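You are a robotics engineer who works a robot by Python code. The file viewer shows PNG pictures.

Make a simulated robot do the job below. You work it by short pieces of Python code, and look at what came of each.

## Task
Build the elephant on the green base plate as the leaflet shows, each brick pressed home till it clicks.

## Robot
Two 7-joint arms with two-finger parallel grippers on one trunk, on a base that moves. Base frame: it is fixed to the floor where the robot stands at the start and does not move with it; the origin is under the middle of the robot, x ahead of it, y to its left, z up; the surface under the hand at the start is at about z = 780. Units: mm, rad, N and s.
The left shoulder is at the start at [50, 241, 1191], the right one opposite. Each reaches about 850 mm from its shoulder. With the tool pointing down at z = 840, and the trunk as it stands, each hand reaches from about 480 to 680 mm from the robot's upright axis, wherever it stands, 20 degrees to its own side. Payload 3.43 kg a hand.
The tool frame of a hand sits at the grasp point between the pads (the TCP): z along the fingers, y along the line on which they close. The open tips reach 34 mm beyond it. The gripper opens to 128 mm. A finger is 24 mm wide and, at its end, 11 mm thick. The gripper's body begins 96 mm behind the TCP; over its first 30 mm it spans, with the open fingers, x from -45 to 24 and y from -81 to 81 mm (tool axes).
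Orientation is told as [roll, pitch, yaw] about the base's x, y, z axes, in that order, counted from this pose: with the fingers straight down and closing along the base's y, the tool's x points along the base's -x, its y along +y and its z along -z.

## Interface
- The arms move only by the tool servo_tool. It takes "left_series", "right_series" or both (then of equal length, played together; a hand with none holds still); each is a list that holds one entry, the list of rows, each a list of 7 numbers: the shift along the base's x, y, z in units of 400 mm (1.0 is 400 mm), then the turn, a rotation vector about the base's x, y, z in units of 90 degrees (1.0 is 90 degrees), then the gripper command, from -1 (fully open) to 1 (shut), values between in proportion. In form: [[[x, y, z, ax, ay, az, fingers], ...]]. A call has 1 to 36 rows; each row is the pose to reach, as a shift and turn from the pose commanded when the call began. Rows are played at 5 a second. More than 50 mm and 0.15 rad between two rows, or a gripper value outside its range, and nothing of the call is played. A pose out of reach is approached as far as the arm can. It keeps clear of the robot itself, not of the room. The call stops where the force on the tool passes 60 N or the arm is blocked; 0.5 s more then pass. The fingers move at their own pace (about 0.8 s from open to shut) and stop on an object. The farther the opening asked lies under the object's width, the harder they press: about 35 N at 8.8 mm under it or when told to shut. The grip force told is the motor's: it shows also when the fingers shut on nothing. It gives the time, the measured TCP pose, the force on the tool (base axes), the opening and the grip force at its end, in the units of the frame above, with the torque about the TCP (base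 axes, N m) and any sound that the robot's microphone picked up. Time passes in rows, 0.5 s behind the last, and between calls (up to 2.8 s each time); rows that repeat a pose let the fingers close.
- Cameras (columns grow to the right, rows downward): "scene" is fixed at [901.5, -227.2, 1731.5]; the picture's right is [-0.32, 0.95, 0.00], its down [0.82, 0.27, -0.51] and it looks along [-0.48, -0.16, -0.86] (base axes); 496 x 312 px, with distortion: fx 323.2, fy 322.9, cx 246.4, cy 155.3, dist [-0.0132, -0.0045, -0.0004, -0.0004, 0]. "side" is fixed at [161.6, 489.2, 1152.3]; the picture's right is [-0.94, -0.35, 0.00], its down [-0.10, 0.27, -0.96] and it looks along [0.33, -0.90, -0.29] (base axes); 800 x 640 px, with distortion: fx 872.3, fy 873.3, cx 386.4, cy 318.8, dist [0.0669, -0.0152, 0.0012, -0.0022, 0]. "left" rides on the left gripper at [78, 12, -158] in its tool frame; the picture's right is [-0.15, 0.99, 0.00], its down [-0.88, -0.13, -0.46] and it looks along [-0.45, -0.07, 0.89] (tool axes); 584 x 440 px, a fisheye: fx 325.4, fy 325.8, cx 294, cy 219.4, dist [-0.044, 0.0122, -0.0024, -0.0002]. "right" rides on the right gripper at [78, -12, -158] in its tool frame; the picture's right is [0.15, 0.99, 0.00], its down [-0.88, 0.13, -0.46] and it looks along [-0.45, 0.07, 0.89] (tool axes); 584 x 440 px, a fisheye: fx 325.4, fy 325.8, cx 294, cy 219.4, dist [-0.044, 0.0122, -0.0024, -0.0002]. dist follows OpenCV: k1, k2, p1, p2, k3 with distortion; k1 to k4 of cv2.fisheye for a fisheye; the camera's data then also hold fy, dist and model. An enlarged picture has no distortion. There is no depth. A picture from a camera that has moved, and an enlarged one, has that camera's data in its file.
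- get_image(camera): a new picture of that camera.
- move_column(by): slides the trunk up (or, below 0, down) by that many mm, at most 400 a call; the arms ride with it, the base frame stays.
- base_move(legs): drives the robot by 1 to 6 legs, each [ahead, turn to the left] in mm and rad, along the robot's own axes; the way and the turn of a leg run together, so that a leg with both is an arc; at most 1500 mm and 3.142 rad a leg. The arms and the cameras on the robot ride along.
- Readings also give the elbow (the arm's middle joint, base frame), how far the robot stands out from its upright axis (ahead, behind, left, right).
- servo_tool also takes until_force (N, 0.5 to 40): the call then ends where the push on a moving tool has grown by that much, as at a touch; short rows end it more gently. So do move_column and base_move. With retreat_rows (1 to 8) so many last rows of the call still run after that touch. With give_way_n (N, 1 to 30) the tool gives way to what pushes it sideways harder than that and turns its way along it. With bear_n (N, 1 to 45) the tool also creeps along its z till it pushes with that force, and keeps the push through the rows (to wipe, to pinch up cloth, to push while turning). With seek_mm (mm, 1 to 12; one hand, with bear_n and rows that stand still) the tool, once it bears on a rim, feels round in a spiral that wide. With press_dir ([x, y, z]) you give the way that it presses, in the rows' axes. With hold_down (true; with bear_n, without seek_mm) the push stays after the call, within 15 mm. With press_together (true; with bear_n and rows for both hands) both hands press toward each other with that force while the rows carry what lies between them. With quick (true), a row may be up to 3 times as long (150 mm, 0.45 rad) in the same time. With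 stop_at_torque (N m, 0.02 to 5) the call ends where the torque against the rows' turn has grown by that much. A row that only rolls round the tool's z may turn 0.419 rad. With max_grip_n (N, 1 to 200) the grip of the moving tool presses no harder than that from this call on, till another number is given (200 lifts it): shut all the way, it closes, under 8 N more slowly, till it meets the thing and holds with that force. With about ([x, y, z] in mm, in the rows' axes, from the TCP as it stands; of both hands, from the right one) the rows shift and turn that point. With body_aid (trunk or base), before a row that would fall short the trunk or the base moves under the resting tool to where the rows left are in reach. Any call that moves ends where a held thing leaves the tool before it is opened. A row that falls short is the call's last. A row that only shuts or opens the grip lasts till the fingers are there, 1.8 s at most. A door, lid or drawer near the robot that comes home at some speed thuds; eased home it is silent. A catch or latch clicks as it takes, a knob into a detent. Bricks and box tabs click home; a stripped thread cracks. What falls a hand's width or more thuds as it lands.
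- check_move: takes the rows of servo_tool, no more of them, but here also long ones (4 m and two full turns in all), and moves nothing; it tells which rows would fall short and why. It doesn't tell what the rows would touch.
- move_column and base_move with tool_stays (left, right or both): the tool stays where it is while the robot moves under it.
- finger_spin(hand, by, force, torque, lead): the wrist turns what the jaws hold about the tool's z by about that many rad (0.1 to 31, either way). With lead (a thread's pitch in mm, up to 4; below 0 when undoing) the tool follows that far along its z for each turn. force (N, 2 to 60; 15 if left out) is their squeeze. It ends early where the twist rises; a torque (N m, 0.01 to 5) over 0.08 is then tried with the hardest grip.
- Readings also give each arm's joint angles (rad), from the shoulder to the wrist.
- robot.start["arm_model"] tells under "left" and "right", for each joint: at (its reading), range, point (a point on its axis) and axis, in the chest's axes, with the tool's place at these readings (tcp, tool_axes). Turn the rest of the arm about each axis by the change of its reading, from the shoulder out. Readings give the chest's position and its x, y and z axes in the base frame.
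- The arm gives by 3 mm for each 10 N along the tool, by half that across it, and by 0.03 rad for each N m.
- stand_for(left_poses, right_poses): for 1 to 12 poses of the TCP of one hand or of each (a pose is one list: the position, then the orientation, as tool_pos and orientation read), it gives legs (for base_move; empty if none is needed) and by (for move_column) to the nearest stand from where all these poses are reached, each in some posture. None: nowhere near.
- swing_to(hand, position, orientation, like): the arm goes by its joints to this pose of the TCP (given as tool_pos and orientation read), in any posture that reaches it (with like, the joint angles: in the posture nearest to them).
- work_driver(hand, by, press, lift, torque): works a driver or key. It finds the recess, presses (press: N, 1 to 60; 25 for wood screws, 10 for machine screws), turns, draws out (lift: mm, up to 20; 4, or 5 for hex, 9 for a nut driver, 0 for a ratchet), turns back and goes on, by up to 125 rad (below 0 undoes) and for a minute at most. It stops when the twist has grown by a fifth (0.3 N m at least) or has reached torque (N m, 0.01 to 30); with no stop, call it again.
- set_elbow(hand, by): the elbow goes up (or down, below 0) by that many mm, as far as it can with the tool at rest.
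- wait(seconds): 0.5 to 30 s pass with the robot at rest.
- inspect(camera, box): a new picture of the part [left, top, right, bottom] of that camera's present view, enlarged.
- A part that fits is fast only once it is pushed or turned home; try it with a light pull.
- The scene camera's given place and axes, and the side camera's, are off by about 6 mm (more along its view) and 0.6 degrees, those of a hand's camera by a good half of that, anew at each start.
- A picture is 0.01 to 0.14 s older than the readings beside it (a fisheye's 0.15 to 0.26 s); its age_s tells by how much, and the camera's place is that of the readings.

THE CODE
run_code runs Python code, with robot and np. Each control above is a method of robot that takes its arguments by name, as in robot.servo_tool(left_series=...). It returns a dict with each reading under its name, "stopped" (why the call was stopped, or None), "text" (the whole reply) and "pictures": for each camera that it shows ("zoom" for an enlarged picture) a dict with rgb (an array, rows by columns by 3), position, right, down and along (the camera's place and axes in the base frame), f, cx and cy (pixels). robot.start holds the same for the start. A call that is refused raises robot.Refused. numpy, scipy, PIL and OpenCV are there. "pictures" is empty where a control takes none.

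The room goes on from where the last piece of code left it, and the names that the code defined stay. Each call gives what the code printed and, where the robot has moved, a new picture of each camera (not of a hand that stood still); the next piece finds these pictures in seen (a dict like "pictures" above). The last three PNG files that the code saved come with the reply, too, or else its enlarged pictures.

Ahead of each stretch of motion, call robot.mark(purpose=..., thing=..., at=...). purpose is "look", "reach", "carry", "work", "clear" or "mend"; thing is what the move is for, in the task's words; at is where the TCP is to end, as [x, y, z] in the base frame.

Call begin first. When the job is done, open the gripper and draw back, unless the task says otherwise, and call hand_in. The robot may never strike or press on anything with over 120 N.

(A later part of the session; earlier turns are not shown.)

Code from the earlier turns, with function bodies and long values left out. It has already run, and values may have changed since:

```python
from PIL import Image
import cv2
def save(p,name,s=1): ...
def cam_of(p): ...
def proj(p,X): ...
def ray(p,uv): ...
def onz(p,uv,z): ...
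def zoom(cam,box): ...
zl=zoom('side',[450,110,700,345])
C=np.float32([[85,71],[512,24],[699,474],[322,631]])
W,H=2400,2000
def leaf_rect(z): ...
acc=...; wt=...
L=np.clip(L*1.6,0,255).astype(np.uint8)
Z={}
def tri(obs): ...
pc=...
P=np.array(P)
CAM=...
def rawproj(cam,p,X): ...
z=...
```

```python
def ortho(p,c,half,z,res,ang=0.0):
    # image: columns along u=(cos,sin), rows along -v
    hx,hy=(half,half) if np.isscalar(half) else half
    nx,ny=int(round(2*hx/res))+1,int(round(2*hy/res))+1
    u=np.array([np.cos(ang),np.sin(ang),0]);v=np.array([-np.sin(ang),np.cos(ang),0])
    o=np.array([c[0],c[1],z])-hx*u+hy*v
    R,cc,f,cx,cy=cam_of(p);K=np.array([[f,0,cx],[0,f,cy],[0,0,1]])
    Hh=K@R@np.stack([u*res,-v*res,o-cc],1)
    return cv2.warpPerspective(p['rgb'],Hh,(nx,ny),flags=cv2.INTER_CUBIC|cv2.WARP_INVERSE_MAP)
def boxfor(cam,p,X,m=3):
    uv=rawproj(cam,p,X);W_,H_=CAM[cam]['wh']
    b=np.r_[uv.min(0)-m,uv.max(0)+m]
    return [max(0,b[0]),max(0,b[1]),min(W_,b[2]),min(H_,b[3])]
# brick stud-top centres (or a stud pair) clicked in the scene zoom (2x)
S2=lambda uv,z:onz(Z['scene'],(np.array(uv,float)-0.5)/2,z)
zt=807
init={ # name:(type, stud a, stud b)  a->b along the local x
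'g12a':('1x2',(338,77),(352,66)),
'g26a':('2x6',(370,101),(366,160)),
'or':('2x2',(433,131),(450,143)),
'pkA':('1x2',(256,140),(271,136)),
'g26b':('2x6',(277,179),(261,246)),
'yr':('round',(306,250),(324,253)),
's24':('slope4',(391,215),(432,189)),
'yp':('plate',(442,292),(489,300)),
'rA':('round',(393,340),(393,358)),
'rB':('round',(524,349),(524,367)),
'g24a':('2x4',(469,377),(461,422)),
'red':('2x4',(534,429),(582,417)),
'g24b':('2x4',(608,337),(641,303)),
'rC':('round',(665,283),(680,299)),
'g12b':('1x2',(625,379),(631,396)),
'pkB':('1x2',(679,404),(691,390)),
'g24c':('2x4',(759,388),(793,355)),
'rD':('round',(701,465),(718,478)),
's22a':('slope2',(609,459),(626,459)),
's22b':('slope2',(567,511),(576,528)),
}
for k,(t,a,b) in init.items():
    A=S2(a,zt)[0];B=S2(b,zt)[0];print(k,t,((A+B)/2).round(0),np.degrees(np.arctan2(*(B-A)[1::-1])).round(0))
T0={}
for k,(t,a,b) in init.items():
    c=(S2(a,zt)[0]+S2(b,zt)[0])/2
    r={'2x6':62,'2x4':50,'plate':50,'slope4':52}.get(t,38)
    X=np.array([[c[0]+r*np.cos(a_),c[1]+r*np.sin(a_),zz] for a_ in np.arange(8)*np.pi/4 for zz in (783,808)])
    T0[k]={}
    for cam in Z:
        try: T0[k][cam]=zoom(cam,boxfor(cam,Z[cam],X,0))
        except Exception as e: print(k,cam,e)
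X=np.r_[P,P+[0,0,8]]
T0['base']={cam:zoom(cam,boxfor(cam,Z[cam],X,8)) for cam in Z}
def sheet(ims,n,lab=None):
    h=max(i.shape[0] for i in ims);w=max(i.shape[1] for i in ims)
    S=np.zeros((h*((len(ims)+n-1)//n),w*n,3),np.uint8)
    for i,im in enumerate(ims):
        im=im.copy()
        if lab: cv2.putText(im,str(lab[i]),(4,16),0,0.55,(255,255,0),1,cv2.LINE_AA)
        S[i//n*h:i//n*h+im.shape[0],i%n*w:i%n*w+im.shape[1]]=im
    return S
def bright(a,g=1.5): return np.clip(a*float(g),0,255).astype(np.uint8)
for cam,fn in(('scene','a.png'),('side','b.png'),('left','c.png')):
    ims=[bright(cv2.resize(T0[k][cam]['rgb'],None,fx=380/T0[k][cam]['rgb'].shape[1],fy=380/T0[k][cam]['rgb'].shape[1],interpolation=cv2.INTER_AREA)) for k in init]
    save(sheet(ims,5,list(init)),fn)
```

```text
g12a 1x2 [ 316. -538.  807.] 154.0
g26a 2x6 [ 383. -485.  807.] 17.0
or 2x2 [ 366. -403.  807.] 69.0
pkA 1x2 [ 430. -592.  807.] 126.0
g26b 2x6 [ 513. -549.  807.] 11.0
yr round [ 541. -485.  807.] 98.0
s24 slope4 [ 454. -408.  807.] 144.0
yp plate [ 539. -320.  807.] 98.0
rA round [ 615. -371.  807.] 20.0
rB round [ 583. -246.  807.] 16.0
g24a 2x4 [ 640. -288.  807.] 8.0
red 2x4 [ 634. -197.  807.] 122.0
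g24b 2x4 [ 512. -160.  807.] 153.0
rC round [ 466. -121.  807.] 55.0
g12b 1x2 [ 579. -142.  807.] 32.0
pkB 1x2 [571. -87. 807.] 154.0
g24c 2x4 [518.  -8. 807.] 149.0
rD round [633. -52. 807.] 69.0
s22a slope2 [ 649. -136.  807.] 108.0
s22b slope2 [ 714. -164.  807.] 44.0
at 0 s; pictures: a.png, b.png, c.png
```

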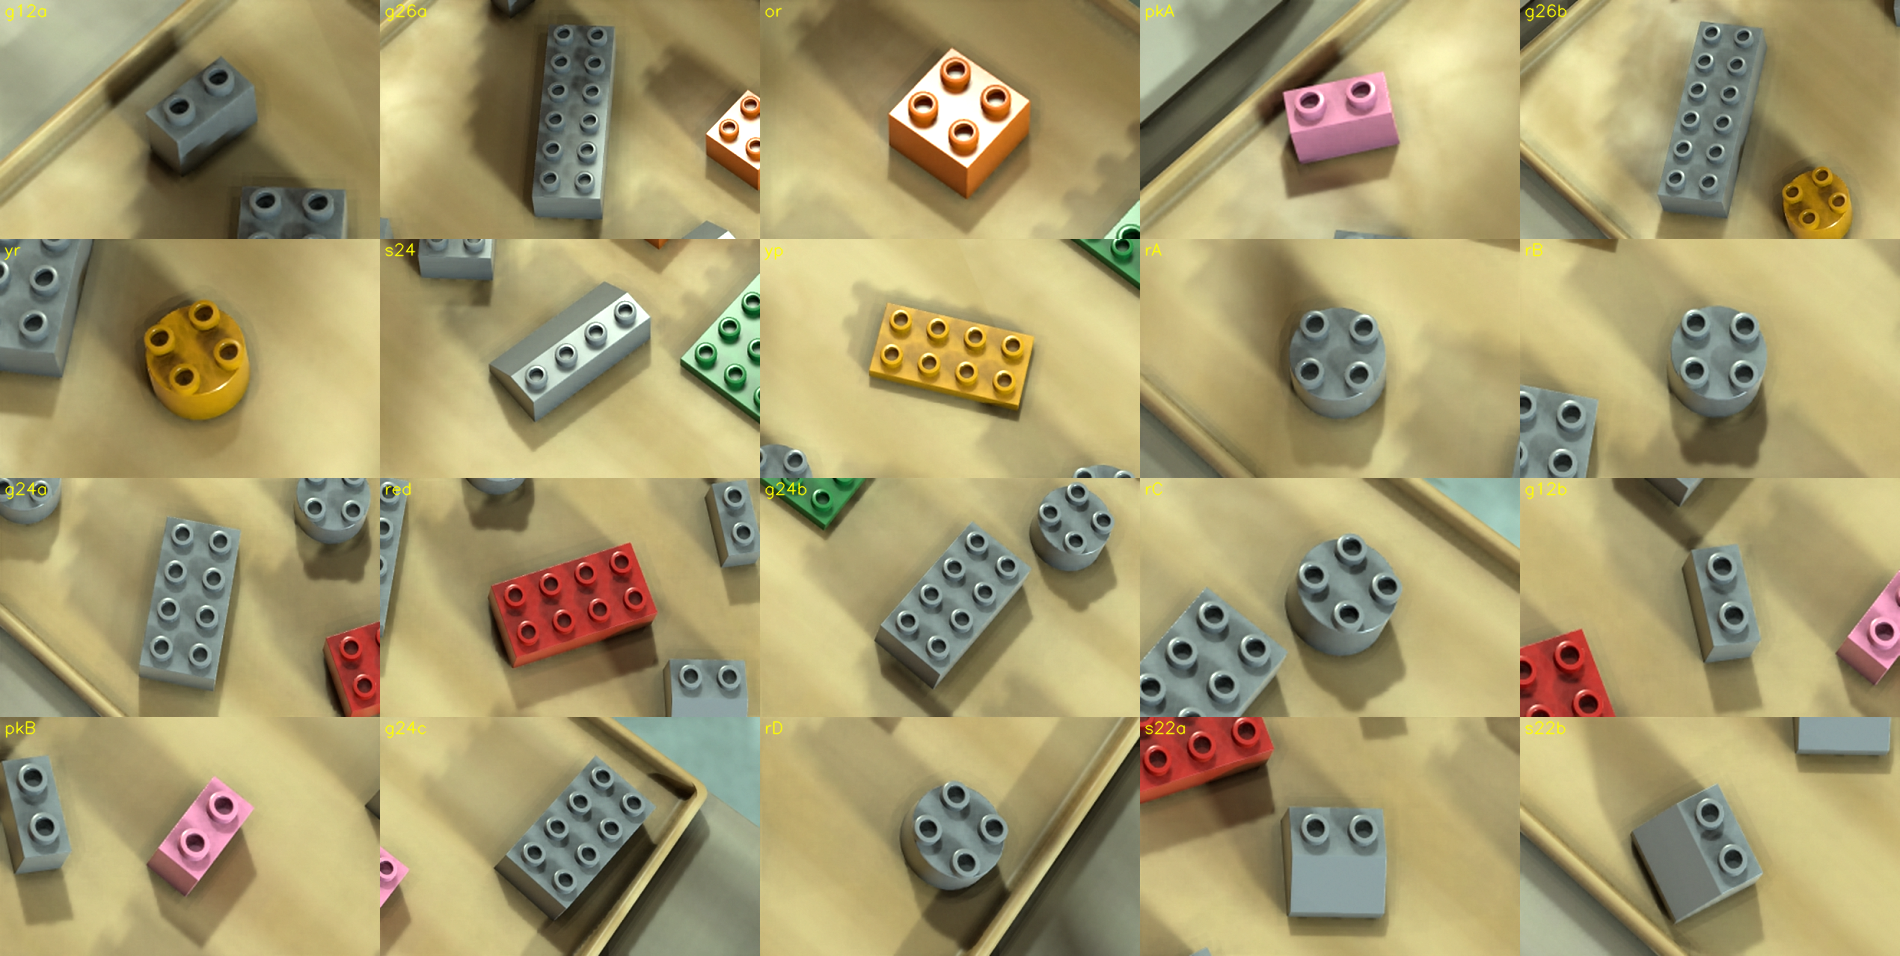

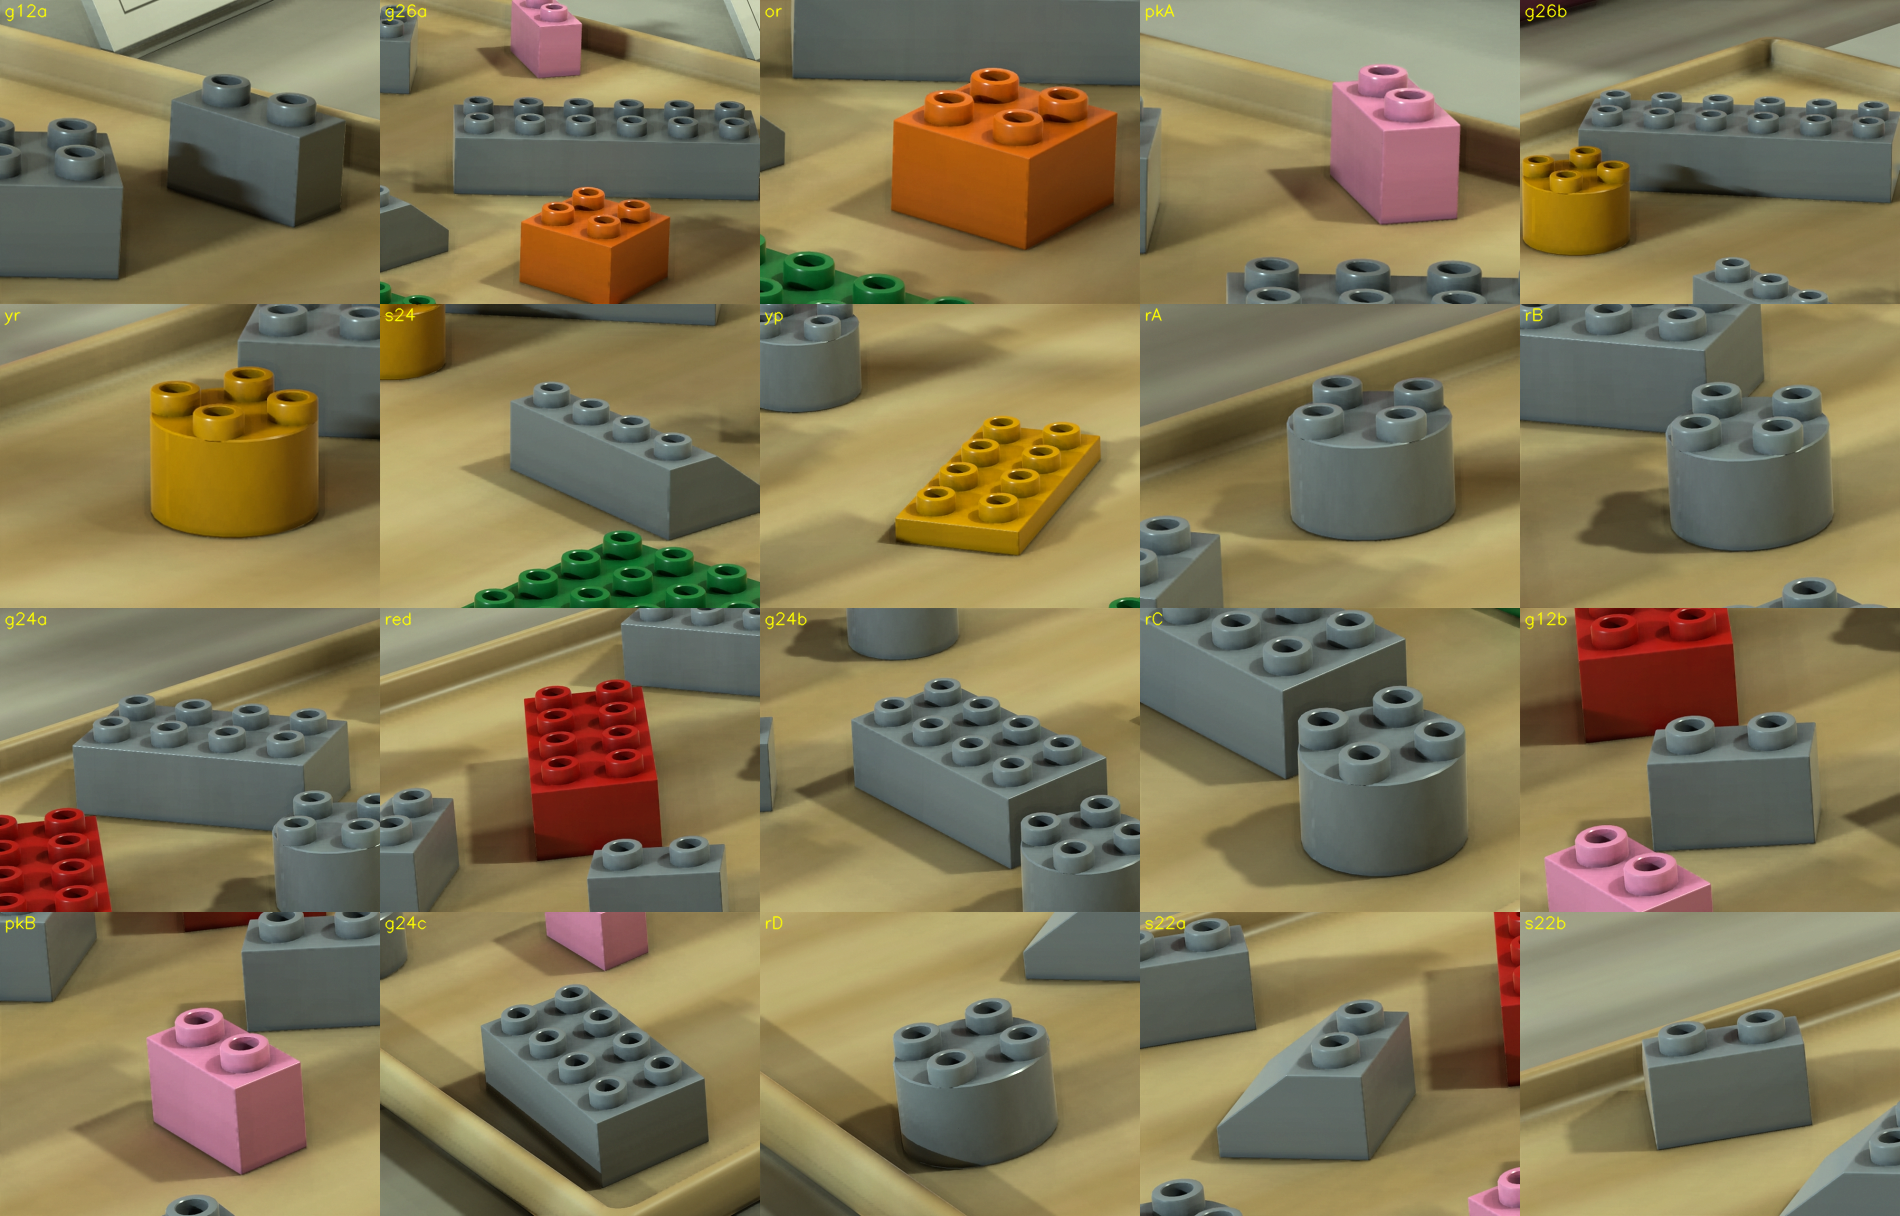

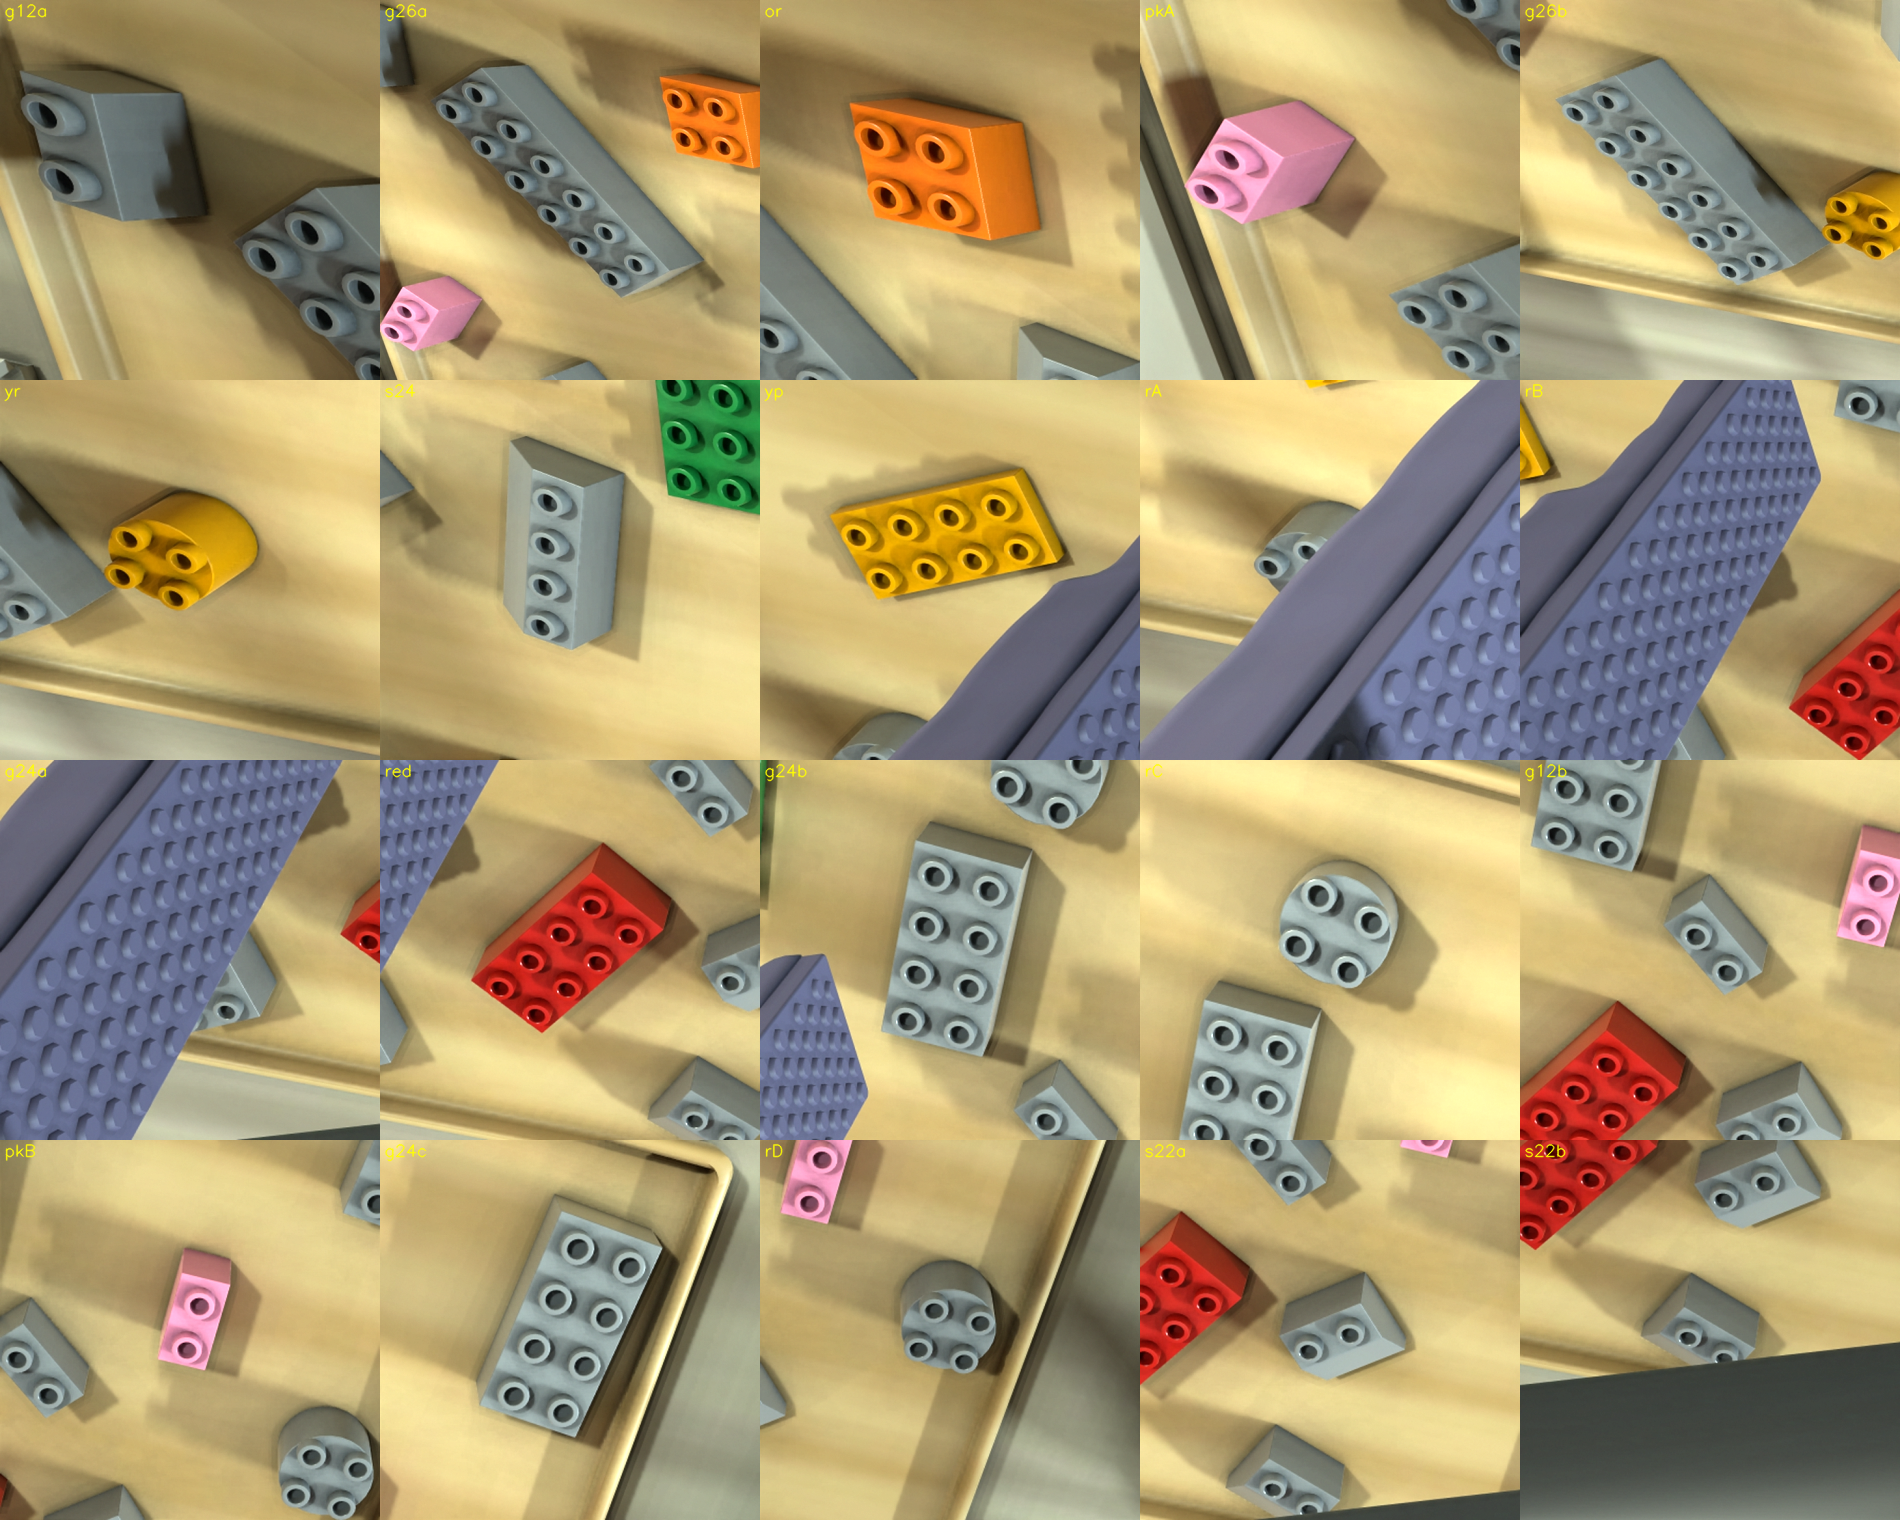

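```python
from scipy import ndimage as ndi, optimize as opt
from scipy.spatial.transform import Rotation as Rot
PIT=16.0; BH=19.2; PH=6.4; SH=4.5
def grid(nx,ny): return np.array([[(i-(nx-1)/2)*PIT,(j-(ny-1)/2)*PIT] for i in range(nx) for j in range(ny)])
TYP={'1x2':dict(st=grid(2,1),h=BH,sz=(32,16)),'2x2':dict(st=grid(2,2),h=BH,sz=(32,32)),'round':dict(st=grid(2,2),h=BH,sz=(32,32)),
'2x4':dict(st=grid(4,2),h=BH,sz=(64,32)),'2x6':dict(st=grid(6,2),h=BH,sz=(96,32)),'plate':dict(st=grid(4,2),h=PH,sz=(64,32)),
'slope2':dict(st=grid(2,1)+[0,8],h=BH,sz=(32,32)),'slope4':dict(st=grid(4,1)+[0,8],h=BH,sz=(64,32)),'base':dict(st=grid(10,6),h=PH,sz=(160,96))}
# slopes fall toward local -y
im=ortho(T0['base']['left'],P.mean(0),(95,60),795,0.12,np.arctan2(*(P[1]-P[0])[1::-1]))
save(bright(im),'a.png')
im=ortho(T0['base']['side'],P.mean(0),(105,70),795,0.14,np.arctan2(*(P[1]-P[0])[1::-1]))
save(bright(im,2),'b.png')
```

```text
at 0 s; pictures: a.png, b.png
```

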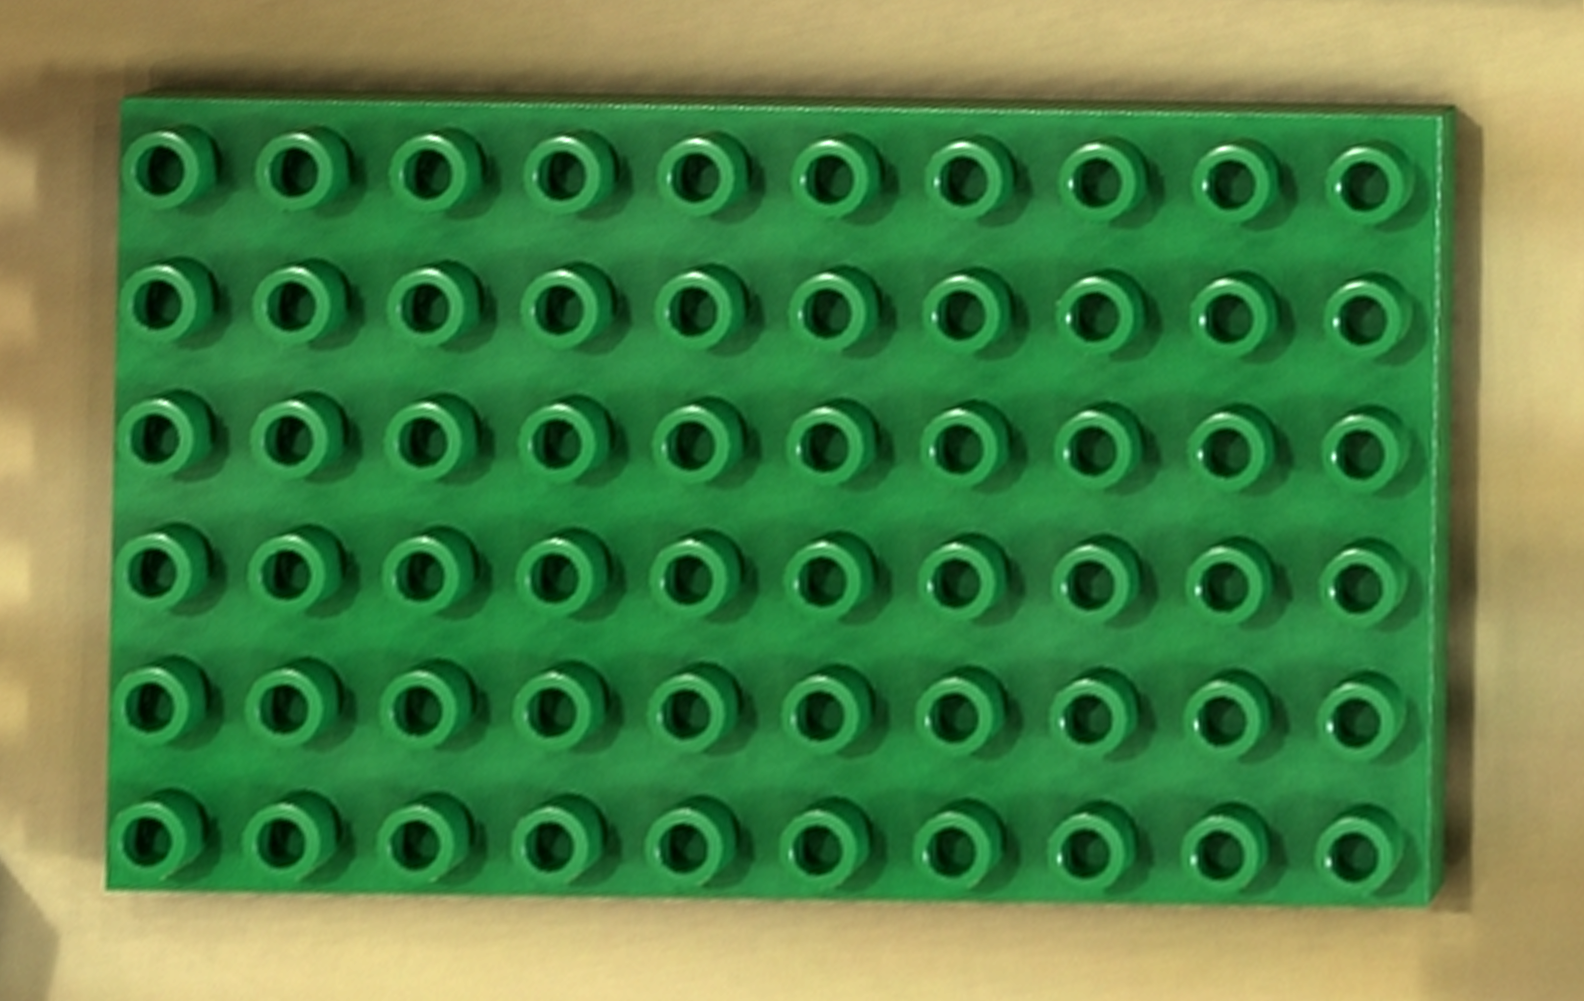

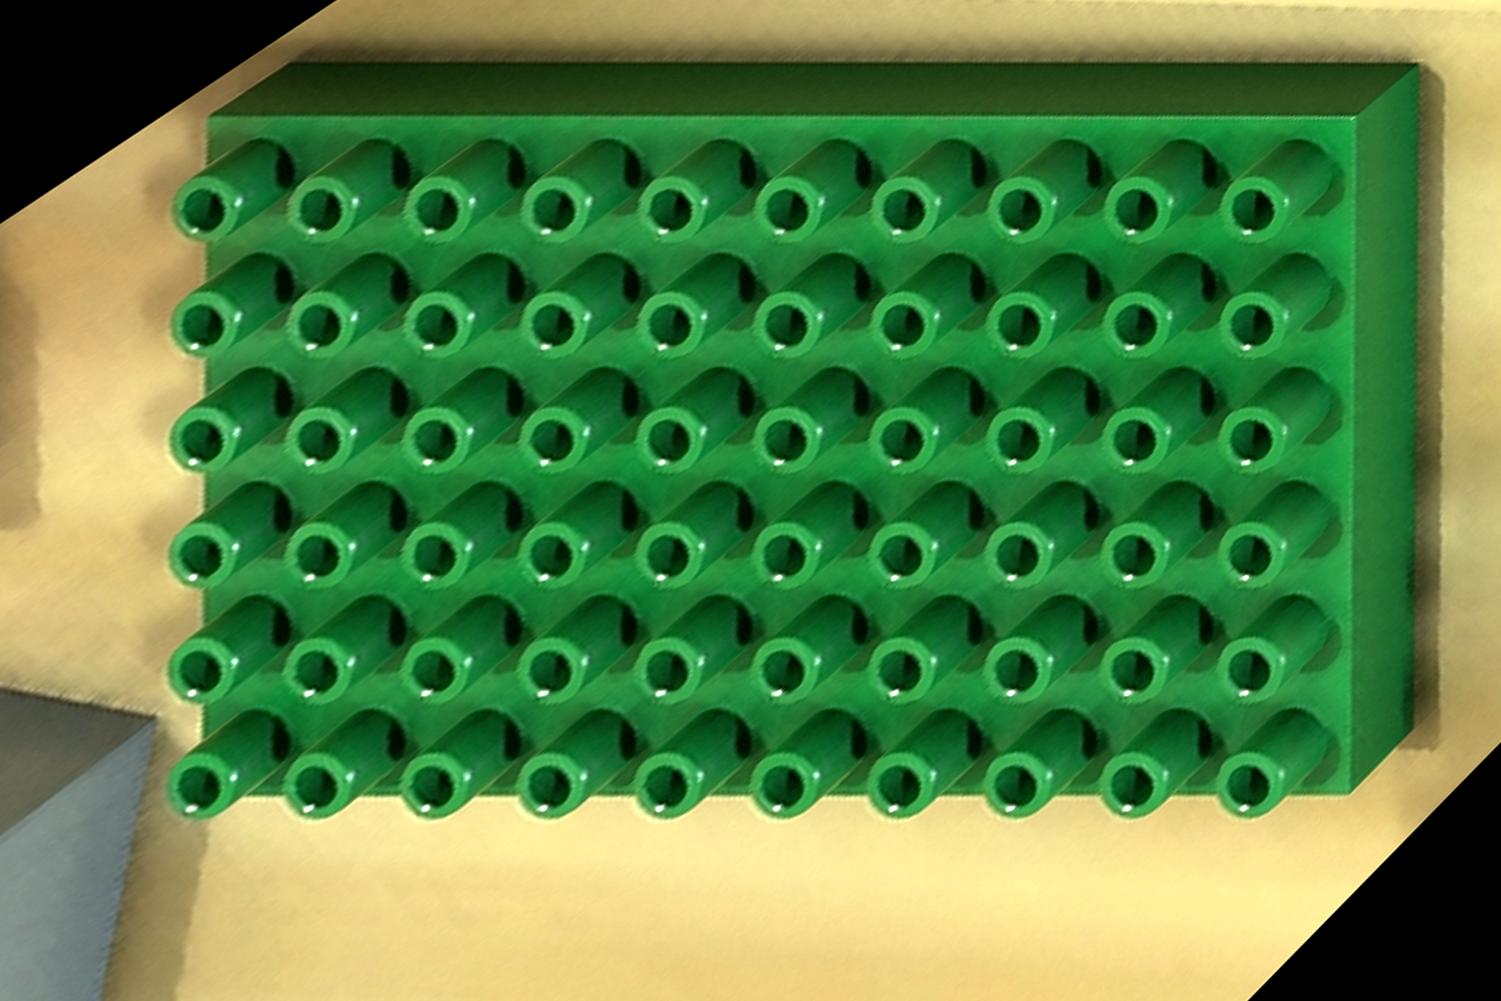

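```python
RES=0.16
def ringkern(r,res,s=0.25):
    n=int((r+1)/res);y,x=np.mgrid[-n:n+1,-n:n+1]*res;d=np.hypot(x,y)+1e-9
    w=np.exp(-(d-r)**2/2/s**2);w/=w.sum()
    return (w*x/d).astype(np.float32),(w*y/d).astype(np.float32)
KI=ringkern(2.85,RES,0.2);KO=ringkern(4.55,RES,0.2)
def ringmap(im):
    g=np.log(im.astype(np.float32).mean(2)+8)
    g=cv2.GaussianBlur(g,(0,0),1.0)
    gx=cv2.Sobel(g,cv2.CV_32F,1,0)/8/RES;gy=cv2.Sobel(g,cv2.CV_32F,0,1)/8/RES
    m=np.hypot(gx,gy);gx=gx/(m+0.35);gy=gy/(m+0.35)
    si=cv2.filter2D(gx,-1,KI[0])+cv2.filter2D(gy,-1,KI[1])
    so=cv2.filter2D(gx,-1,KO[0])+cv2.filter2D(gy,-1,KO[1])
    return si-0.6*so
def R2(a): return np.array([[np.cos(a),-np.sin(a)],[np.sin(a),np.cos(a)]])
def find_studs(p,st,c,yaw,z,srch=7,dyaw=0.1,loc=1.0,thr=0.25,show=False):
    st=np.asarray(st);hx=np.abs(st[:,0]).max()+srch+12;hy=np.abs(st[:,1]).max()+srch+12
    hx=round(hx/RES)*RES;hy=round(hy/RES)*RES
    im=ortho(p,c,(hx,hy),z,RES,yaw);S=ringmap(im);Sb=ndi.maximum_filter(S,5)
    n=int(srch/RES);best=(-9,)
    rad=max(np.linalg.norm(st,axis=1).max(),8);step=0.4/rad
    Sp=np.pad(Sb,200)
    for a in np.arange(-int(dyaw/step),int(dyaw/step)+1)*step:
        q=st@R2(a).T;px=np.round((q[:,0]+hx)/RES).astype(int)+200;py=np.round((hy-q[:,1])/RES).astype(int)+200
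        A=sum(Sp[y-n:y+n+1,x-n:x+n+1] for x,y in zip(px,py))/len(st)
        j,i=np.unravel_index(A.argmax(),A.shape)
        if A[j,i]>best[0]: best=(A[j,i],a,px+i-n-200,py+j-n-200)
    out=[];m=int(loc/RES)
    for k,(x,y) in enumerate(zip(best[2],best[3])):
        if x-m<1 or y-m<1 or x+m>=S.shape[1]-1 or y+m>=S.shape[0]-1: continue
        w=S[y-m:y+m+1,x-m:x+m+1];j,i=np.unravel_index(w.argmax(),w.shape)
        if w[j,i]<thr or j in(0,2*m) or i in(0,2*m): continue
        fx=0.5*(w[j,i-1]-w[j,i+1])/(w[j,i-1]-2*w[j,i]+w[j,i+1]);fy=0.5*(w[j-1,i]-w[j+1,i])/(w[j-1,i]-2*w[j,i]+w[j+1,i])
        X_,Y_=x-m+i+fx,y-m+j+fy
        q=R2(yaw)@np.array([X_*RES-hx,hy-Y_*RES])+np.array(c[:2])
        out.append((k,np.array([q[0],q[1],z]),float(w[j,i]),(X_,Y_)))
    if show:
        im=bright(im).copy()
        for o in out: cv2.circle(im,(int(o[3][0]*16),int(o[3][1]*16)),int(2.85/RES*16),(255,0,255),1,cv2.LINE_AA,4)
        return out,im
    return out
def fit2d(A,B):
    a=A.mean(0);b=B.mean(0);Hh=(A-a).T@(B-b);th=np.arctan2(Hh[0,1]-Hh[1,0],Hh[0,0]+Hh[1,1])
    t=b-R2(th)@a;return t,th,np.linalg.norm(A@R2(th).T+t-B,axis=1)
Z0=784.0
OBJ={'base':dict(t='base',c=P.mean(0)[:2],yaw=np.arctan2(*(P[1]-P[0])[1::-1]))}
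for k,(t,a,b) in init.items():
    A=S2(a,zt)[0];B=S2(b,zt)[0];yaw=np.arctan2(*(B-A)[1::-1]);c=((A+B)/2)[:2]
    if k=='s24': yaw+=np.pi
    if k=='s22b': yaw+=np.pi
    if t.startswith('slope'): c=c-R2(yaw)@[0,8]
    OBJ[k]=dict(t=t,c=c,yaw=yaw)
ims=[];OBS=[]
for k,o in OBJ.items():
    ty=TYP[o['t']]
    out,im=find_studs(T0[k]['scene'],ty['st'],o['c'],o['yaw'],Z0+ty['h']+SH,srch=12,dyaw=0.8 if o['t']=='round' else 0.2,show=True)
    t,th,res=fit2d(ty['st'][[q[0] for q in out]],np.array([q[1][:2] for q in out]))
    print(k,len(out),len(ty['st']),t.round(1),np.degrees(th).round(1),res.max().round(2),np.mean([q[2] for q in out]).round(2))
    o['c']=t;o['yaw']=th
    if k!='base': ims.append(cv2.resize(im,None,fx=0.5,fy=0.5,interpolation=cv2.INTER_AREA))
save(sheet(ims,5,list(init)),'a.png')
```

```text
base 60 60 [ 420.7 -275.7] 68.6 0.45 0.86
g12a 2 2 [ 313.5 -537.2] 152.2 0.02 0.87
g26a 12 12 [ 380.7 -485.1] 16.1 0.18 0.86
or 4 4 [ 364.4 -402.3] 69.5 0.09 0.47
pkA 2 2 [ 426.1 -593.5] 122.1 0.03 0.95
g26b 12 12 [ 511.6 -550.9] 11.2 0.09 1.0
yr 4 4 [ 540.2 -484.3] 141.3 0.06 0.9
s24 4 4 [ 445.7 -413. ] -31.8 0.04 0.56
yp 8 8 [ 534.3 -321.9] 94.4 0.08 0.94
rA 4 4 [ 613.8 -371.7] 14.1 0.07 0.99
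rB 4 4 [ 580.8 -244.5] 14.5 0.06 1.03
g24a 8 8 [ 641.2 -288.5] 7.5 0.11 1.05
red 8 8 [ 634.6 -196.1] 125.4 0.14 1.0
g24b 8 8 [ 513.1 -158.8] 155.7 0.13 1.05
rC 4 4 [ 463.7 -118.5] 54.0 0.09 1.01
g12b 2 2 [ 578.6 -138.4] 26.0 0.01 1.05
pkB 2 2 [568.4 -85.5] 156.7 0.04 1.01
g24c 8 8 [517.8  -6.4] 152.0 0.16 1.05
rD 4 4 [631.2 -51.2] 64.0 0.07 1.05
s22a 2 2 [ 656.4 -132.5] 107.4 0.05 1.04
s22b 2 2 [ 709.3 -155.9] -136.9 0.0 1.04
at 0 s; pictures: a.png
```

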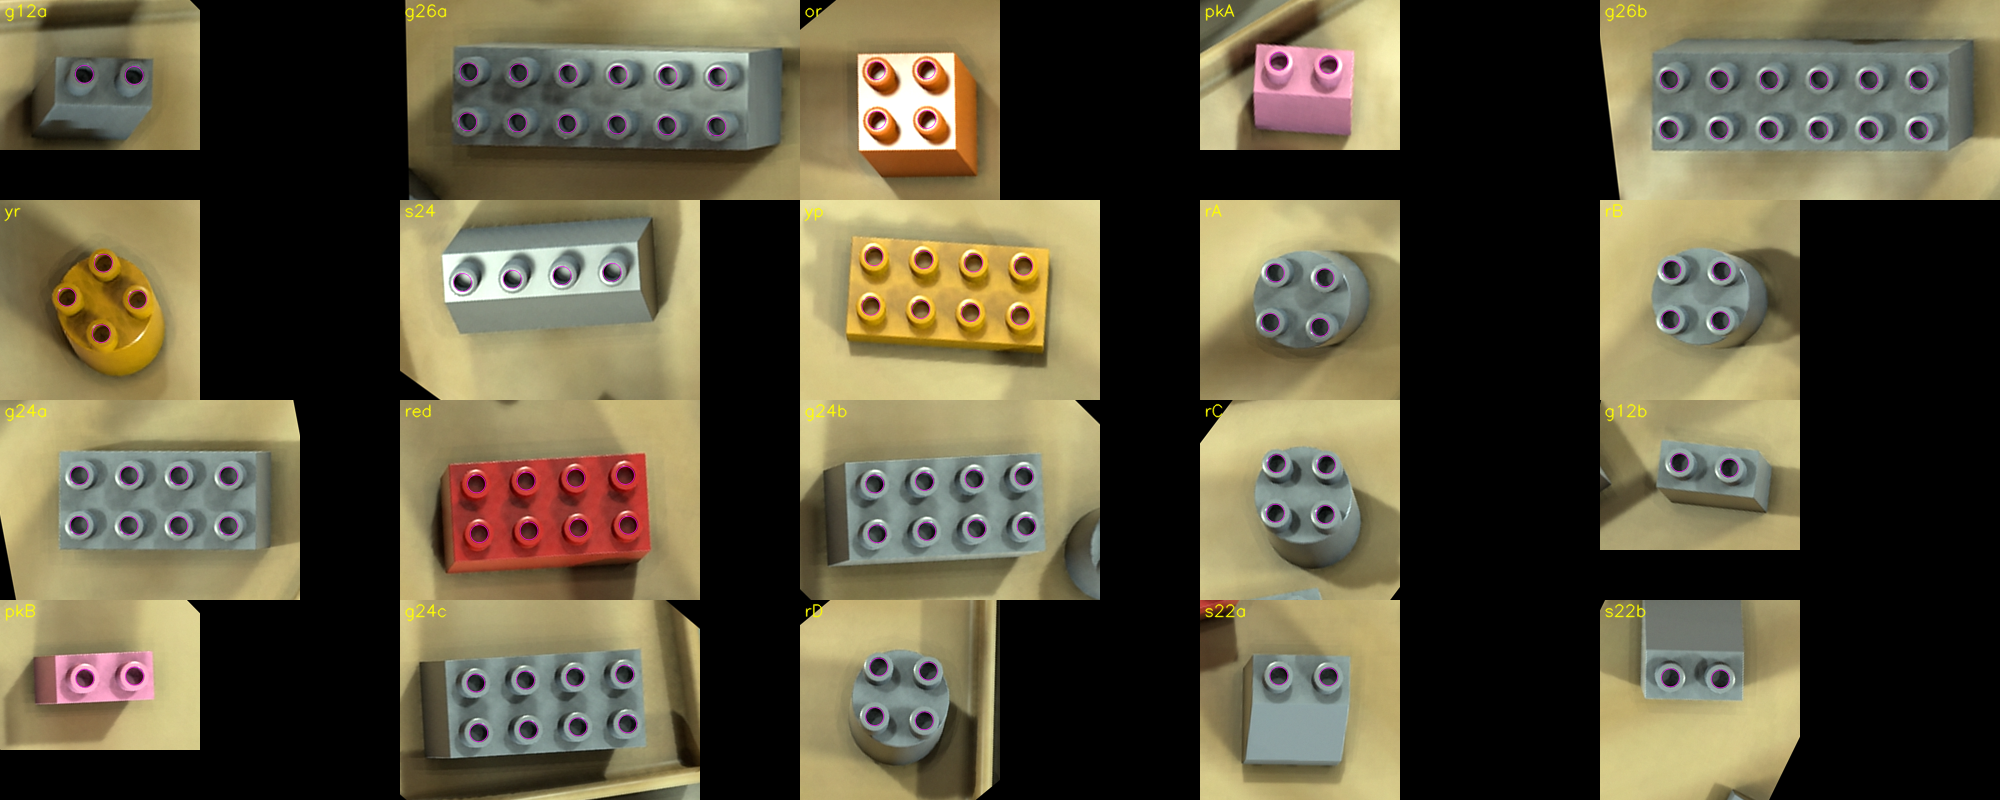

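```python
o=OBJ['s22b'];m=o['c']+R2(o['yaw'])@[0,8];o['yaw']+=np.pi;o['c']=m-R2(o['yaw'])@[0,8]
COR={k:np.zeros(6) for k in Z}  # rotvec(cam axes), shift(cam axes)
def orth(R):
    U,_,V=np.linalg.svd(R);return U@V
def corr(p,cam,cor=None):
    d=COR[cam] if cor is None else cor
    R=orth(np.array([p['right'],p['down'],p['along']],float));c=np.array(p['position'],float)+R.T@d[3:]
    R=Rot.from_rotvec(d[:3]).as_matrix()@R
    q=dict(p);q.update(position=c,right=R[0],down=R[1],along=R[2]);return q
def detect(p,cam,k,o,z,**kw):
    pc_=corr(p,cam);ty=TYP[o['t']]
    out=find_studs(pc_,ty['st'],o['c'],o['yaw'],z,**kw)
    if not out: return None
    uv=proj(pc_,np.array([q[1] for q in out]))
    return dict(cam=cam,obj=k,idx=np.array([q[0] for q in out]),n=(uv-[p['cx'],p['cy']])/p['f'],sc=np.array([q[2] for q in out]),X=np.array([q[1] for q in out]),
       R=orth(np.array([p['right'],p['down'],p['along']],float)),c=np.array(p['position'],float))
for cam in Z:
    for k,o in OBJ.items():
        if cam not in T0[k]: continue
        ty=TYP[o['t']]
        d=detect(T0[k][cam],cam,k,o,Z0+ty['h']+SH,srch=26,dyaw=0.05,thr=0.4)
        if d is None or len(d['idx'])<2: print(cam,k,None);continue
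        t,th,res=fit2d(ty['st'][d['idx']],d['X'][:,:2])
        ok=len(d['idx'])>=0.9*len(ty['st']) and d['sc'].mean()>0.45
        if cam!='scene': print(cam,k,len(d['idx']),len(ty['st']),(t-o['c']).round(1),np.degrees((th-o['yaw']+np.pi)%(2*np.pi)-np.pi).round(1),res.max().round(2),d['sc'].mean().round(2),ok)
        if ok: d['view']=cam+'0';OBS.append(d)
```

```text
side base 32 60 [-9.1  0.7] 0.5 0.9 0.95 False
side g12a 2 2 [-9.2 -8.7] -0.0 0.09 0.49 True
side g26a 12 12 [-8.2 -6.2] 0.7 0.65 0.7 True
side or 4 4 [-8.9 -3.8] 0.5 0.28 0.9 True
side pkA 2 2 [-7.  -9.3] 0.1 0.17 0.84 True
side g26b 12 12 [-5.9 -7.1] 0.6 0.61 0.76 True
side yr 4 4 [-6.  -4.8] 0.5 0.37 0.63 True
side s24 4 4 [-7.8 -3.1] -0.3 0.33 0.86 True
side yp 8 8 [-7.5 -0.1] 0.4 0.52 0.82 True
side rA 4 4 [-6.1 -1.2] 0.6 0.2 0.84 True
side rB 4 4 [-7.6  1.7] 0.4 0.2 0.92 True
side g24a 8 8 [-6.5  1. ] 0.4 0.2 0.86 True
side red 8 8 [-7.5  3.1] 0.1 0.47 0.82 True
side g24b 8 8 [-8.9  3.3] 0.1 0.28 0.86 True
side rC 4 4 [-9.6  4.1] 0.3 0.2 0.95 True
side g12b 2 2 [-8.5  4.1] 0.4 0.01 0.95 True
side pkB 2 2 [-8.9  5.1] -0.1 0.04 0.95 True
side g24c 8 8 [-9.7  6.4] 0.1 0.21 0.88 True
side rD 4 4 [-8.7  6. ] 0.4 0.14 0.8 True
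side s22a 2 2 [-7.9  4.6] 0.6 0.09 0.8 True
side s22b 2 2 [-7.1  4.1] 0.8 0.06 0.83 True
left base 60 60 [-7.8 -0.9] -0.2 0.69 1.03 True
left g12a 2 2 [-9.5 -3. ] -0.2 0.08 0.75 True
left g26a 12 12 [-8.6 -3. ] -0.5 0.24 0.92 True
left or 4 4 [-8.4 -1.8] -0.3 0.11 0.93 True
left pkA 2 2 [-8.5 -5.2] -0.2 0.14 0.89 True
left g26b 12 12 [-7.3 -5.7] -0.7 0.45 0.88 True
left yr 4 4 [-6.7 -5. ] -0.2 0.2 0.75 True
left s24 4 4 [-7.9 -2.8] -0.8 0.24 0.91 True
left yp 8 8 [-6.5 -2.8] -0.2 0.29 0.94 True
left rA 2 4 [-21.2  -8.3] 1.0 0.02 0.79 False
left rB None
left g24a None
left red 8 8 [-5.  -2.1] -0.2 0.31 0.99 True
left g24b 8 8 [-6.7 -0.7] -0.4 0.21 1.04 True
left rC 4 4 [-7.1 -0. ] -0.3 0.06 1.06 True
left g12b 2 2 [-5.8 -1.1] -0.3 0.04 1.03 True
left pkB 2 2 [-5.9 -0.5] -0.4 0.07 1.01 True
left g24c 8 8 [-6.2  0.4] -0.2 0.13 1.08 True
left rD 4 4 [-4.9 -0.6] -0.3 0.1 1.05 True
left s22a 2 2 [-4.8 -1.5] -0.1 0.06 0.99 True
left s22b 2 2 [-3.8 -2.5] -0.0 0.01 0.78 True
right base 24 60 [-16.7  -3.9] 0.1 0.95 1.09 False
right g12a 2 2 [-12.7   5.2] 0.2 0.1 1.12 True
right g26a 12 12 [-11.6   6.3] 0.1 0.51 1.09 True
right or 4 4 [-11.7   7.7] 0.1 0.19 1.03 True
right pkA 2 2 [-10.9   5. ] 0.3 0.06 1.02 True
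right g26b 12 12 [-9.6  5.5] -0.0 0.6 1.01 True
right yr 4 4 [-8.9  6.5] -0.1 0.14 1.0 True
right s24 4 4 [-10.2   7.8] -0.3 0.32 1.01 True
right yp 3 8 [-8.4  9.3] -0.0 0.27 0.98 False
right rA 4 4 [-6.9  8.6] -0.1 0.22 0.93 True
right rB None
right g24a 6 8 [-5.8 10.6] -0.1 0.45 0.96 False
right red None
right g24b 8 8 [-8.3 14.5] -0.2 0.54 1.02 True
right rC 4 4 [-9.5 15.8] -0.0 0.34 0.99 True
right g12b None
right pkB 2 2 [-6.4 17.3] -0.3 0.17 0.94 True
right g24c 8 8 [-7.4 20.4] -0.2 0.71 1.02 True
right rD 2 4 [-4.4 18.9] -0.1 0.3 1.05 False
right s22a None
right s22b None
at 0 s; pictures: none, as the robot has not moved
```

```python
from scipy.sparse import lil_matrix
GP=dict(Z0=784.0,BH=19.2,PH=6.4)
VIEWC={}
def htop(o,G): return G['Z0']+(G['PH'] if o['t'] in('base','plate') else G['BH'])+SH
def run_ba(OBS,verbose=True,sig=0.15):
    cams=list(COR);objs=sorted({d['obj'] for d in OBS});views=sorted({d['view'] for d in OBS if d['cam'] in('left','right')})
    x0=np.r_[np.concatenate([COR[c] for c in cams]),[GP['Z0'],GP['BH'],GP['PH']],np.concatenate([[*OBJ[k]['c'],OBJ[k]['yaw']] for k in objs]),np.zeros(6*len(views))]
    io={k:27+3*i for i,k in enumerate(objs)};iv={v:27+3*len(objs)+6*i for i,v in enumerate(views)}
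    pri=np.concatenate([np.r_[[0.006]*3,3.5,3.5,7] if c in('scene','side') else np.r_[[0.0035]*3,2,2,3] for c in cams])
    pv=np.r_[[0.0008]*3,[0.2]*3]
    def res(x,split=False):
        G=dict(Z0=x[24],BH=x[25],PH=x[26]);out=[];cache={}
        for d in OBS:
            if d['view'] not in cache:
                dd=x[6*cams.index(d['cam']):][:6].copy()
                if d['view'] in iv: dd+=x[iv[d['view']]:][:6]
                cache[d['view']]=(Rot.from_rotvec(dd[:3]).as_matrix()@d['R'],d['c']+d['R'].T@dd[3:])
            R,c=cache[d['view']];o=OBJ[d['obj']];p=x[io[d['obj']]:][:3]
            xy=TYP[o['t']]['st'][d['idx']]@R2(p[2]).T+p[:2]
            q=(np.c_[xy,np.full(len(xy),htop(o,G))]-c)@R.T
            e=(q[:,:2]/q[:,2:]-d['n'])*q[:,2:]*(q[:,2:]/np.linalg.norm(q,axis=1,keepdims=True))
            out.append(e.ravel()/sig/max(1,np.sqrt(len(xy)/12)))
        if split: return out
        r=np.concatenate(out);r=np.sign(r)*np.sqrt(2*(np.sqrt(1+r**2)-1))
        return np.r_[r,x[:24]/pri,(x[25]-19.2)/0.1,(x[26]-6.4)/1.0,x[27+3*len(objs):]/np.tile(pv,len(views))]
    s=opt.least_squares(res,x0,x_scale='jac',max_nfev=25);x=s.x
    cov=np.linalg.inv(s.jac.T@s.jac);sd=np.sqrt(np.diag(cov))
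    for i,c in enumerate(cams): COR[c]=x[6*i:6*i+6]
    GP.update(Z0=x[24],BH=x[25],PH=x[26])
    for k in objs: OBJ[k]['c']=x[io[k]:][:2].copy();OBJ[k]['yaw']=x[io[k]+2]
    for v in views: VIEWC[v]=x[iv[v]:][:6]
    if verbose:
        for i,c in enumerate(cams): print(c,np.degrees(COR[c][:3]).round(2),COR[c][3:].round(1),'sd',np.degrees(sd[6*i:6*i+3]).round(2),sd[6*i+3:6*i+6].round(1))
        print({k:round(float(v),2) for k,v in GP.items()},sd[24:27].round(2))
        if 'base' in io: print('base',OBJ['base']['c'].round(2),np.degrees(OBJ['base']['yaw']).round(2),'sd',sd[io['base']:][:3].round(3))
        rr=res(x,True)
        for v in sorted({d['view'] for d in OBS}):
            e=np.concatenate([r*sig*max(1,np.sqrt(len(r)/24)) for r,d in zip(rr,OBS) if d['view']==v]);print(v,len(e)//2,'rms',np.sqrt((e**2).mean()).round(3),'max',np.abs(e).max().round(2),(np.r_[np.degrees(VIEWC[v][:3]),VIEWC[v][3:]].round(2) if v in VIEWC else ''))
run_ba(OBS)
OBS=[]
for cam in Z:
    for k,o in OBJ.items():
        if cam not in T0[k]: continue
        ty=TYP[o['t']]
        d=detect(T0[k][cam],cam,k,o,htop(o,GP),srch=1,dyaw=0.0,thr=0.55,loc=0.8)
        if d is not None and len(d['idx'])>=2: d['view']=cam+'0';OBS.append(d)
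run_ba(OBS)
for k,o in OBJ.items(): print(k,o['c'].round(1),np.degrees(o['yaw']).round(1))
```

```text
scene [-0.06 -0.29  0.03] [-0.1 -6.6  1.1] sd [0.03 0.06 0.09] [1.7 1.6 1.5]
side [ 0.25 -0.04 -0.27] [ 0.3 -2.3  6. ] sd [0.01 0.1  0.03] [1.8 1.6 1.4]
left [-0.42 -0.28  0.06] [ 0.7 -0.  -0.4] sd [0.05 0.07 0.1 ] [1.3 1.3 1.7]
right [-0.15  0.51  0.12] [0.4 0.8 5.3] sd [0.06 0.06 0.1 ] [1.3 1.4 1.7]
{'Z0': 784.03, 'BH': 19.2, 'PH': 6.36} [1.65 0.1  0.11]
base [ 410.64 -272.92] 68.54 sd [1.359 1.295 0.002]
left0 148 rms 0.049 max 0.18 [-0.02 -0.01  0.    0.01 -0.   -0.  ]
right0 66 rms 0.033 max 0.11 [-0.01  0.03  0.01  0.    0.01  0.02]
scene0 164 rms 0.053 max 0.2 
side0 104 rms 0.033 max 0.13 
scene [-0.08 -0.32  0.04] [-0.5 -6.2  1. ] sd [0.03 0.06 0.09] [1.6 1.6 1.5]
side [ 0.26 -0.03 -0.27] [ 0.3 -2.4  6. ] sd [0.01 0.1  0.03] [1.8 1.6 1.4]
left [-0.42 -0.29  0.06] [ 0.7 -0.  -0.6] sd [0.05 0.06 0.1 ] [1.3 1.3 1.7]
right [-0.13  0.51  0.13] [0.5 0.6 5.3] sd [0.05 0.06 0.1 ] [1.3 1.4 1.7]
{'Z0': 784.2, 'BH': 19.2, 'PH': 6.41} [1.64 0.1  0.11]
base [ 410.62 -272.81] 68.55 sd [1.355 1.294 0.002]
left0 150 rms 0.043 max 0.19 [-0.02 -0.01  0.    0.01 -0.   -0.  ]
right0 135 rms 0.034 max 0.13 [-0.01  0.03  0.01  0.    0.01  0.02]
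scene0 158 rms 0.057 max 0.19 
side0 156 rms 0.024 max 0.09 
base [ 410.6 -272.8] 68.6
g12a [ 303.1 -535.1] 152.4
g26a [ 370.5 -482.9] 16.0
or [ 354.3 -399.9] 69.6
pkA [ 416.1 -591.4] 122.3
g26b [ 501.9 -548.8] 11.1
yr [ 530.6 -482.2] 141.3
s24 [ 435.9 -410.6] -32.1
yp [ 524.7 -319.5] 94.4
rA [ 604.6 -369.6] 14.2
rB [ 571.4 -242.1] 14.4
g24a [ 632.2 -286.3] 7.4
red [ 625.6 -193.6] 125.3
g24b [ 503.4 -155.9] 155.6
rC [ 453.8 -115.3] 53.9
g12b [ 569.3 -135.5] 25.9
pkB [559.1 -82.4] 156.5
g24c [508.4  -2.8] 151.8
rD [622.3 -48.1] 63.8
s22a [ 647.5 -129.8] 107.4
s22b [ 711.6 -165.2] 43.1
at 0 s; pictures: none, as the robot has not moved
```

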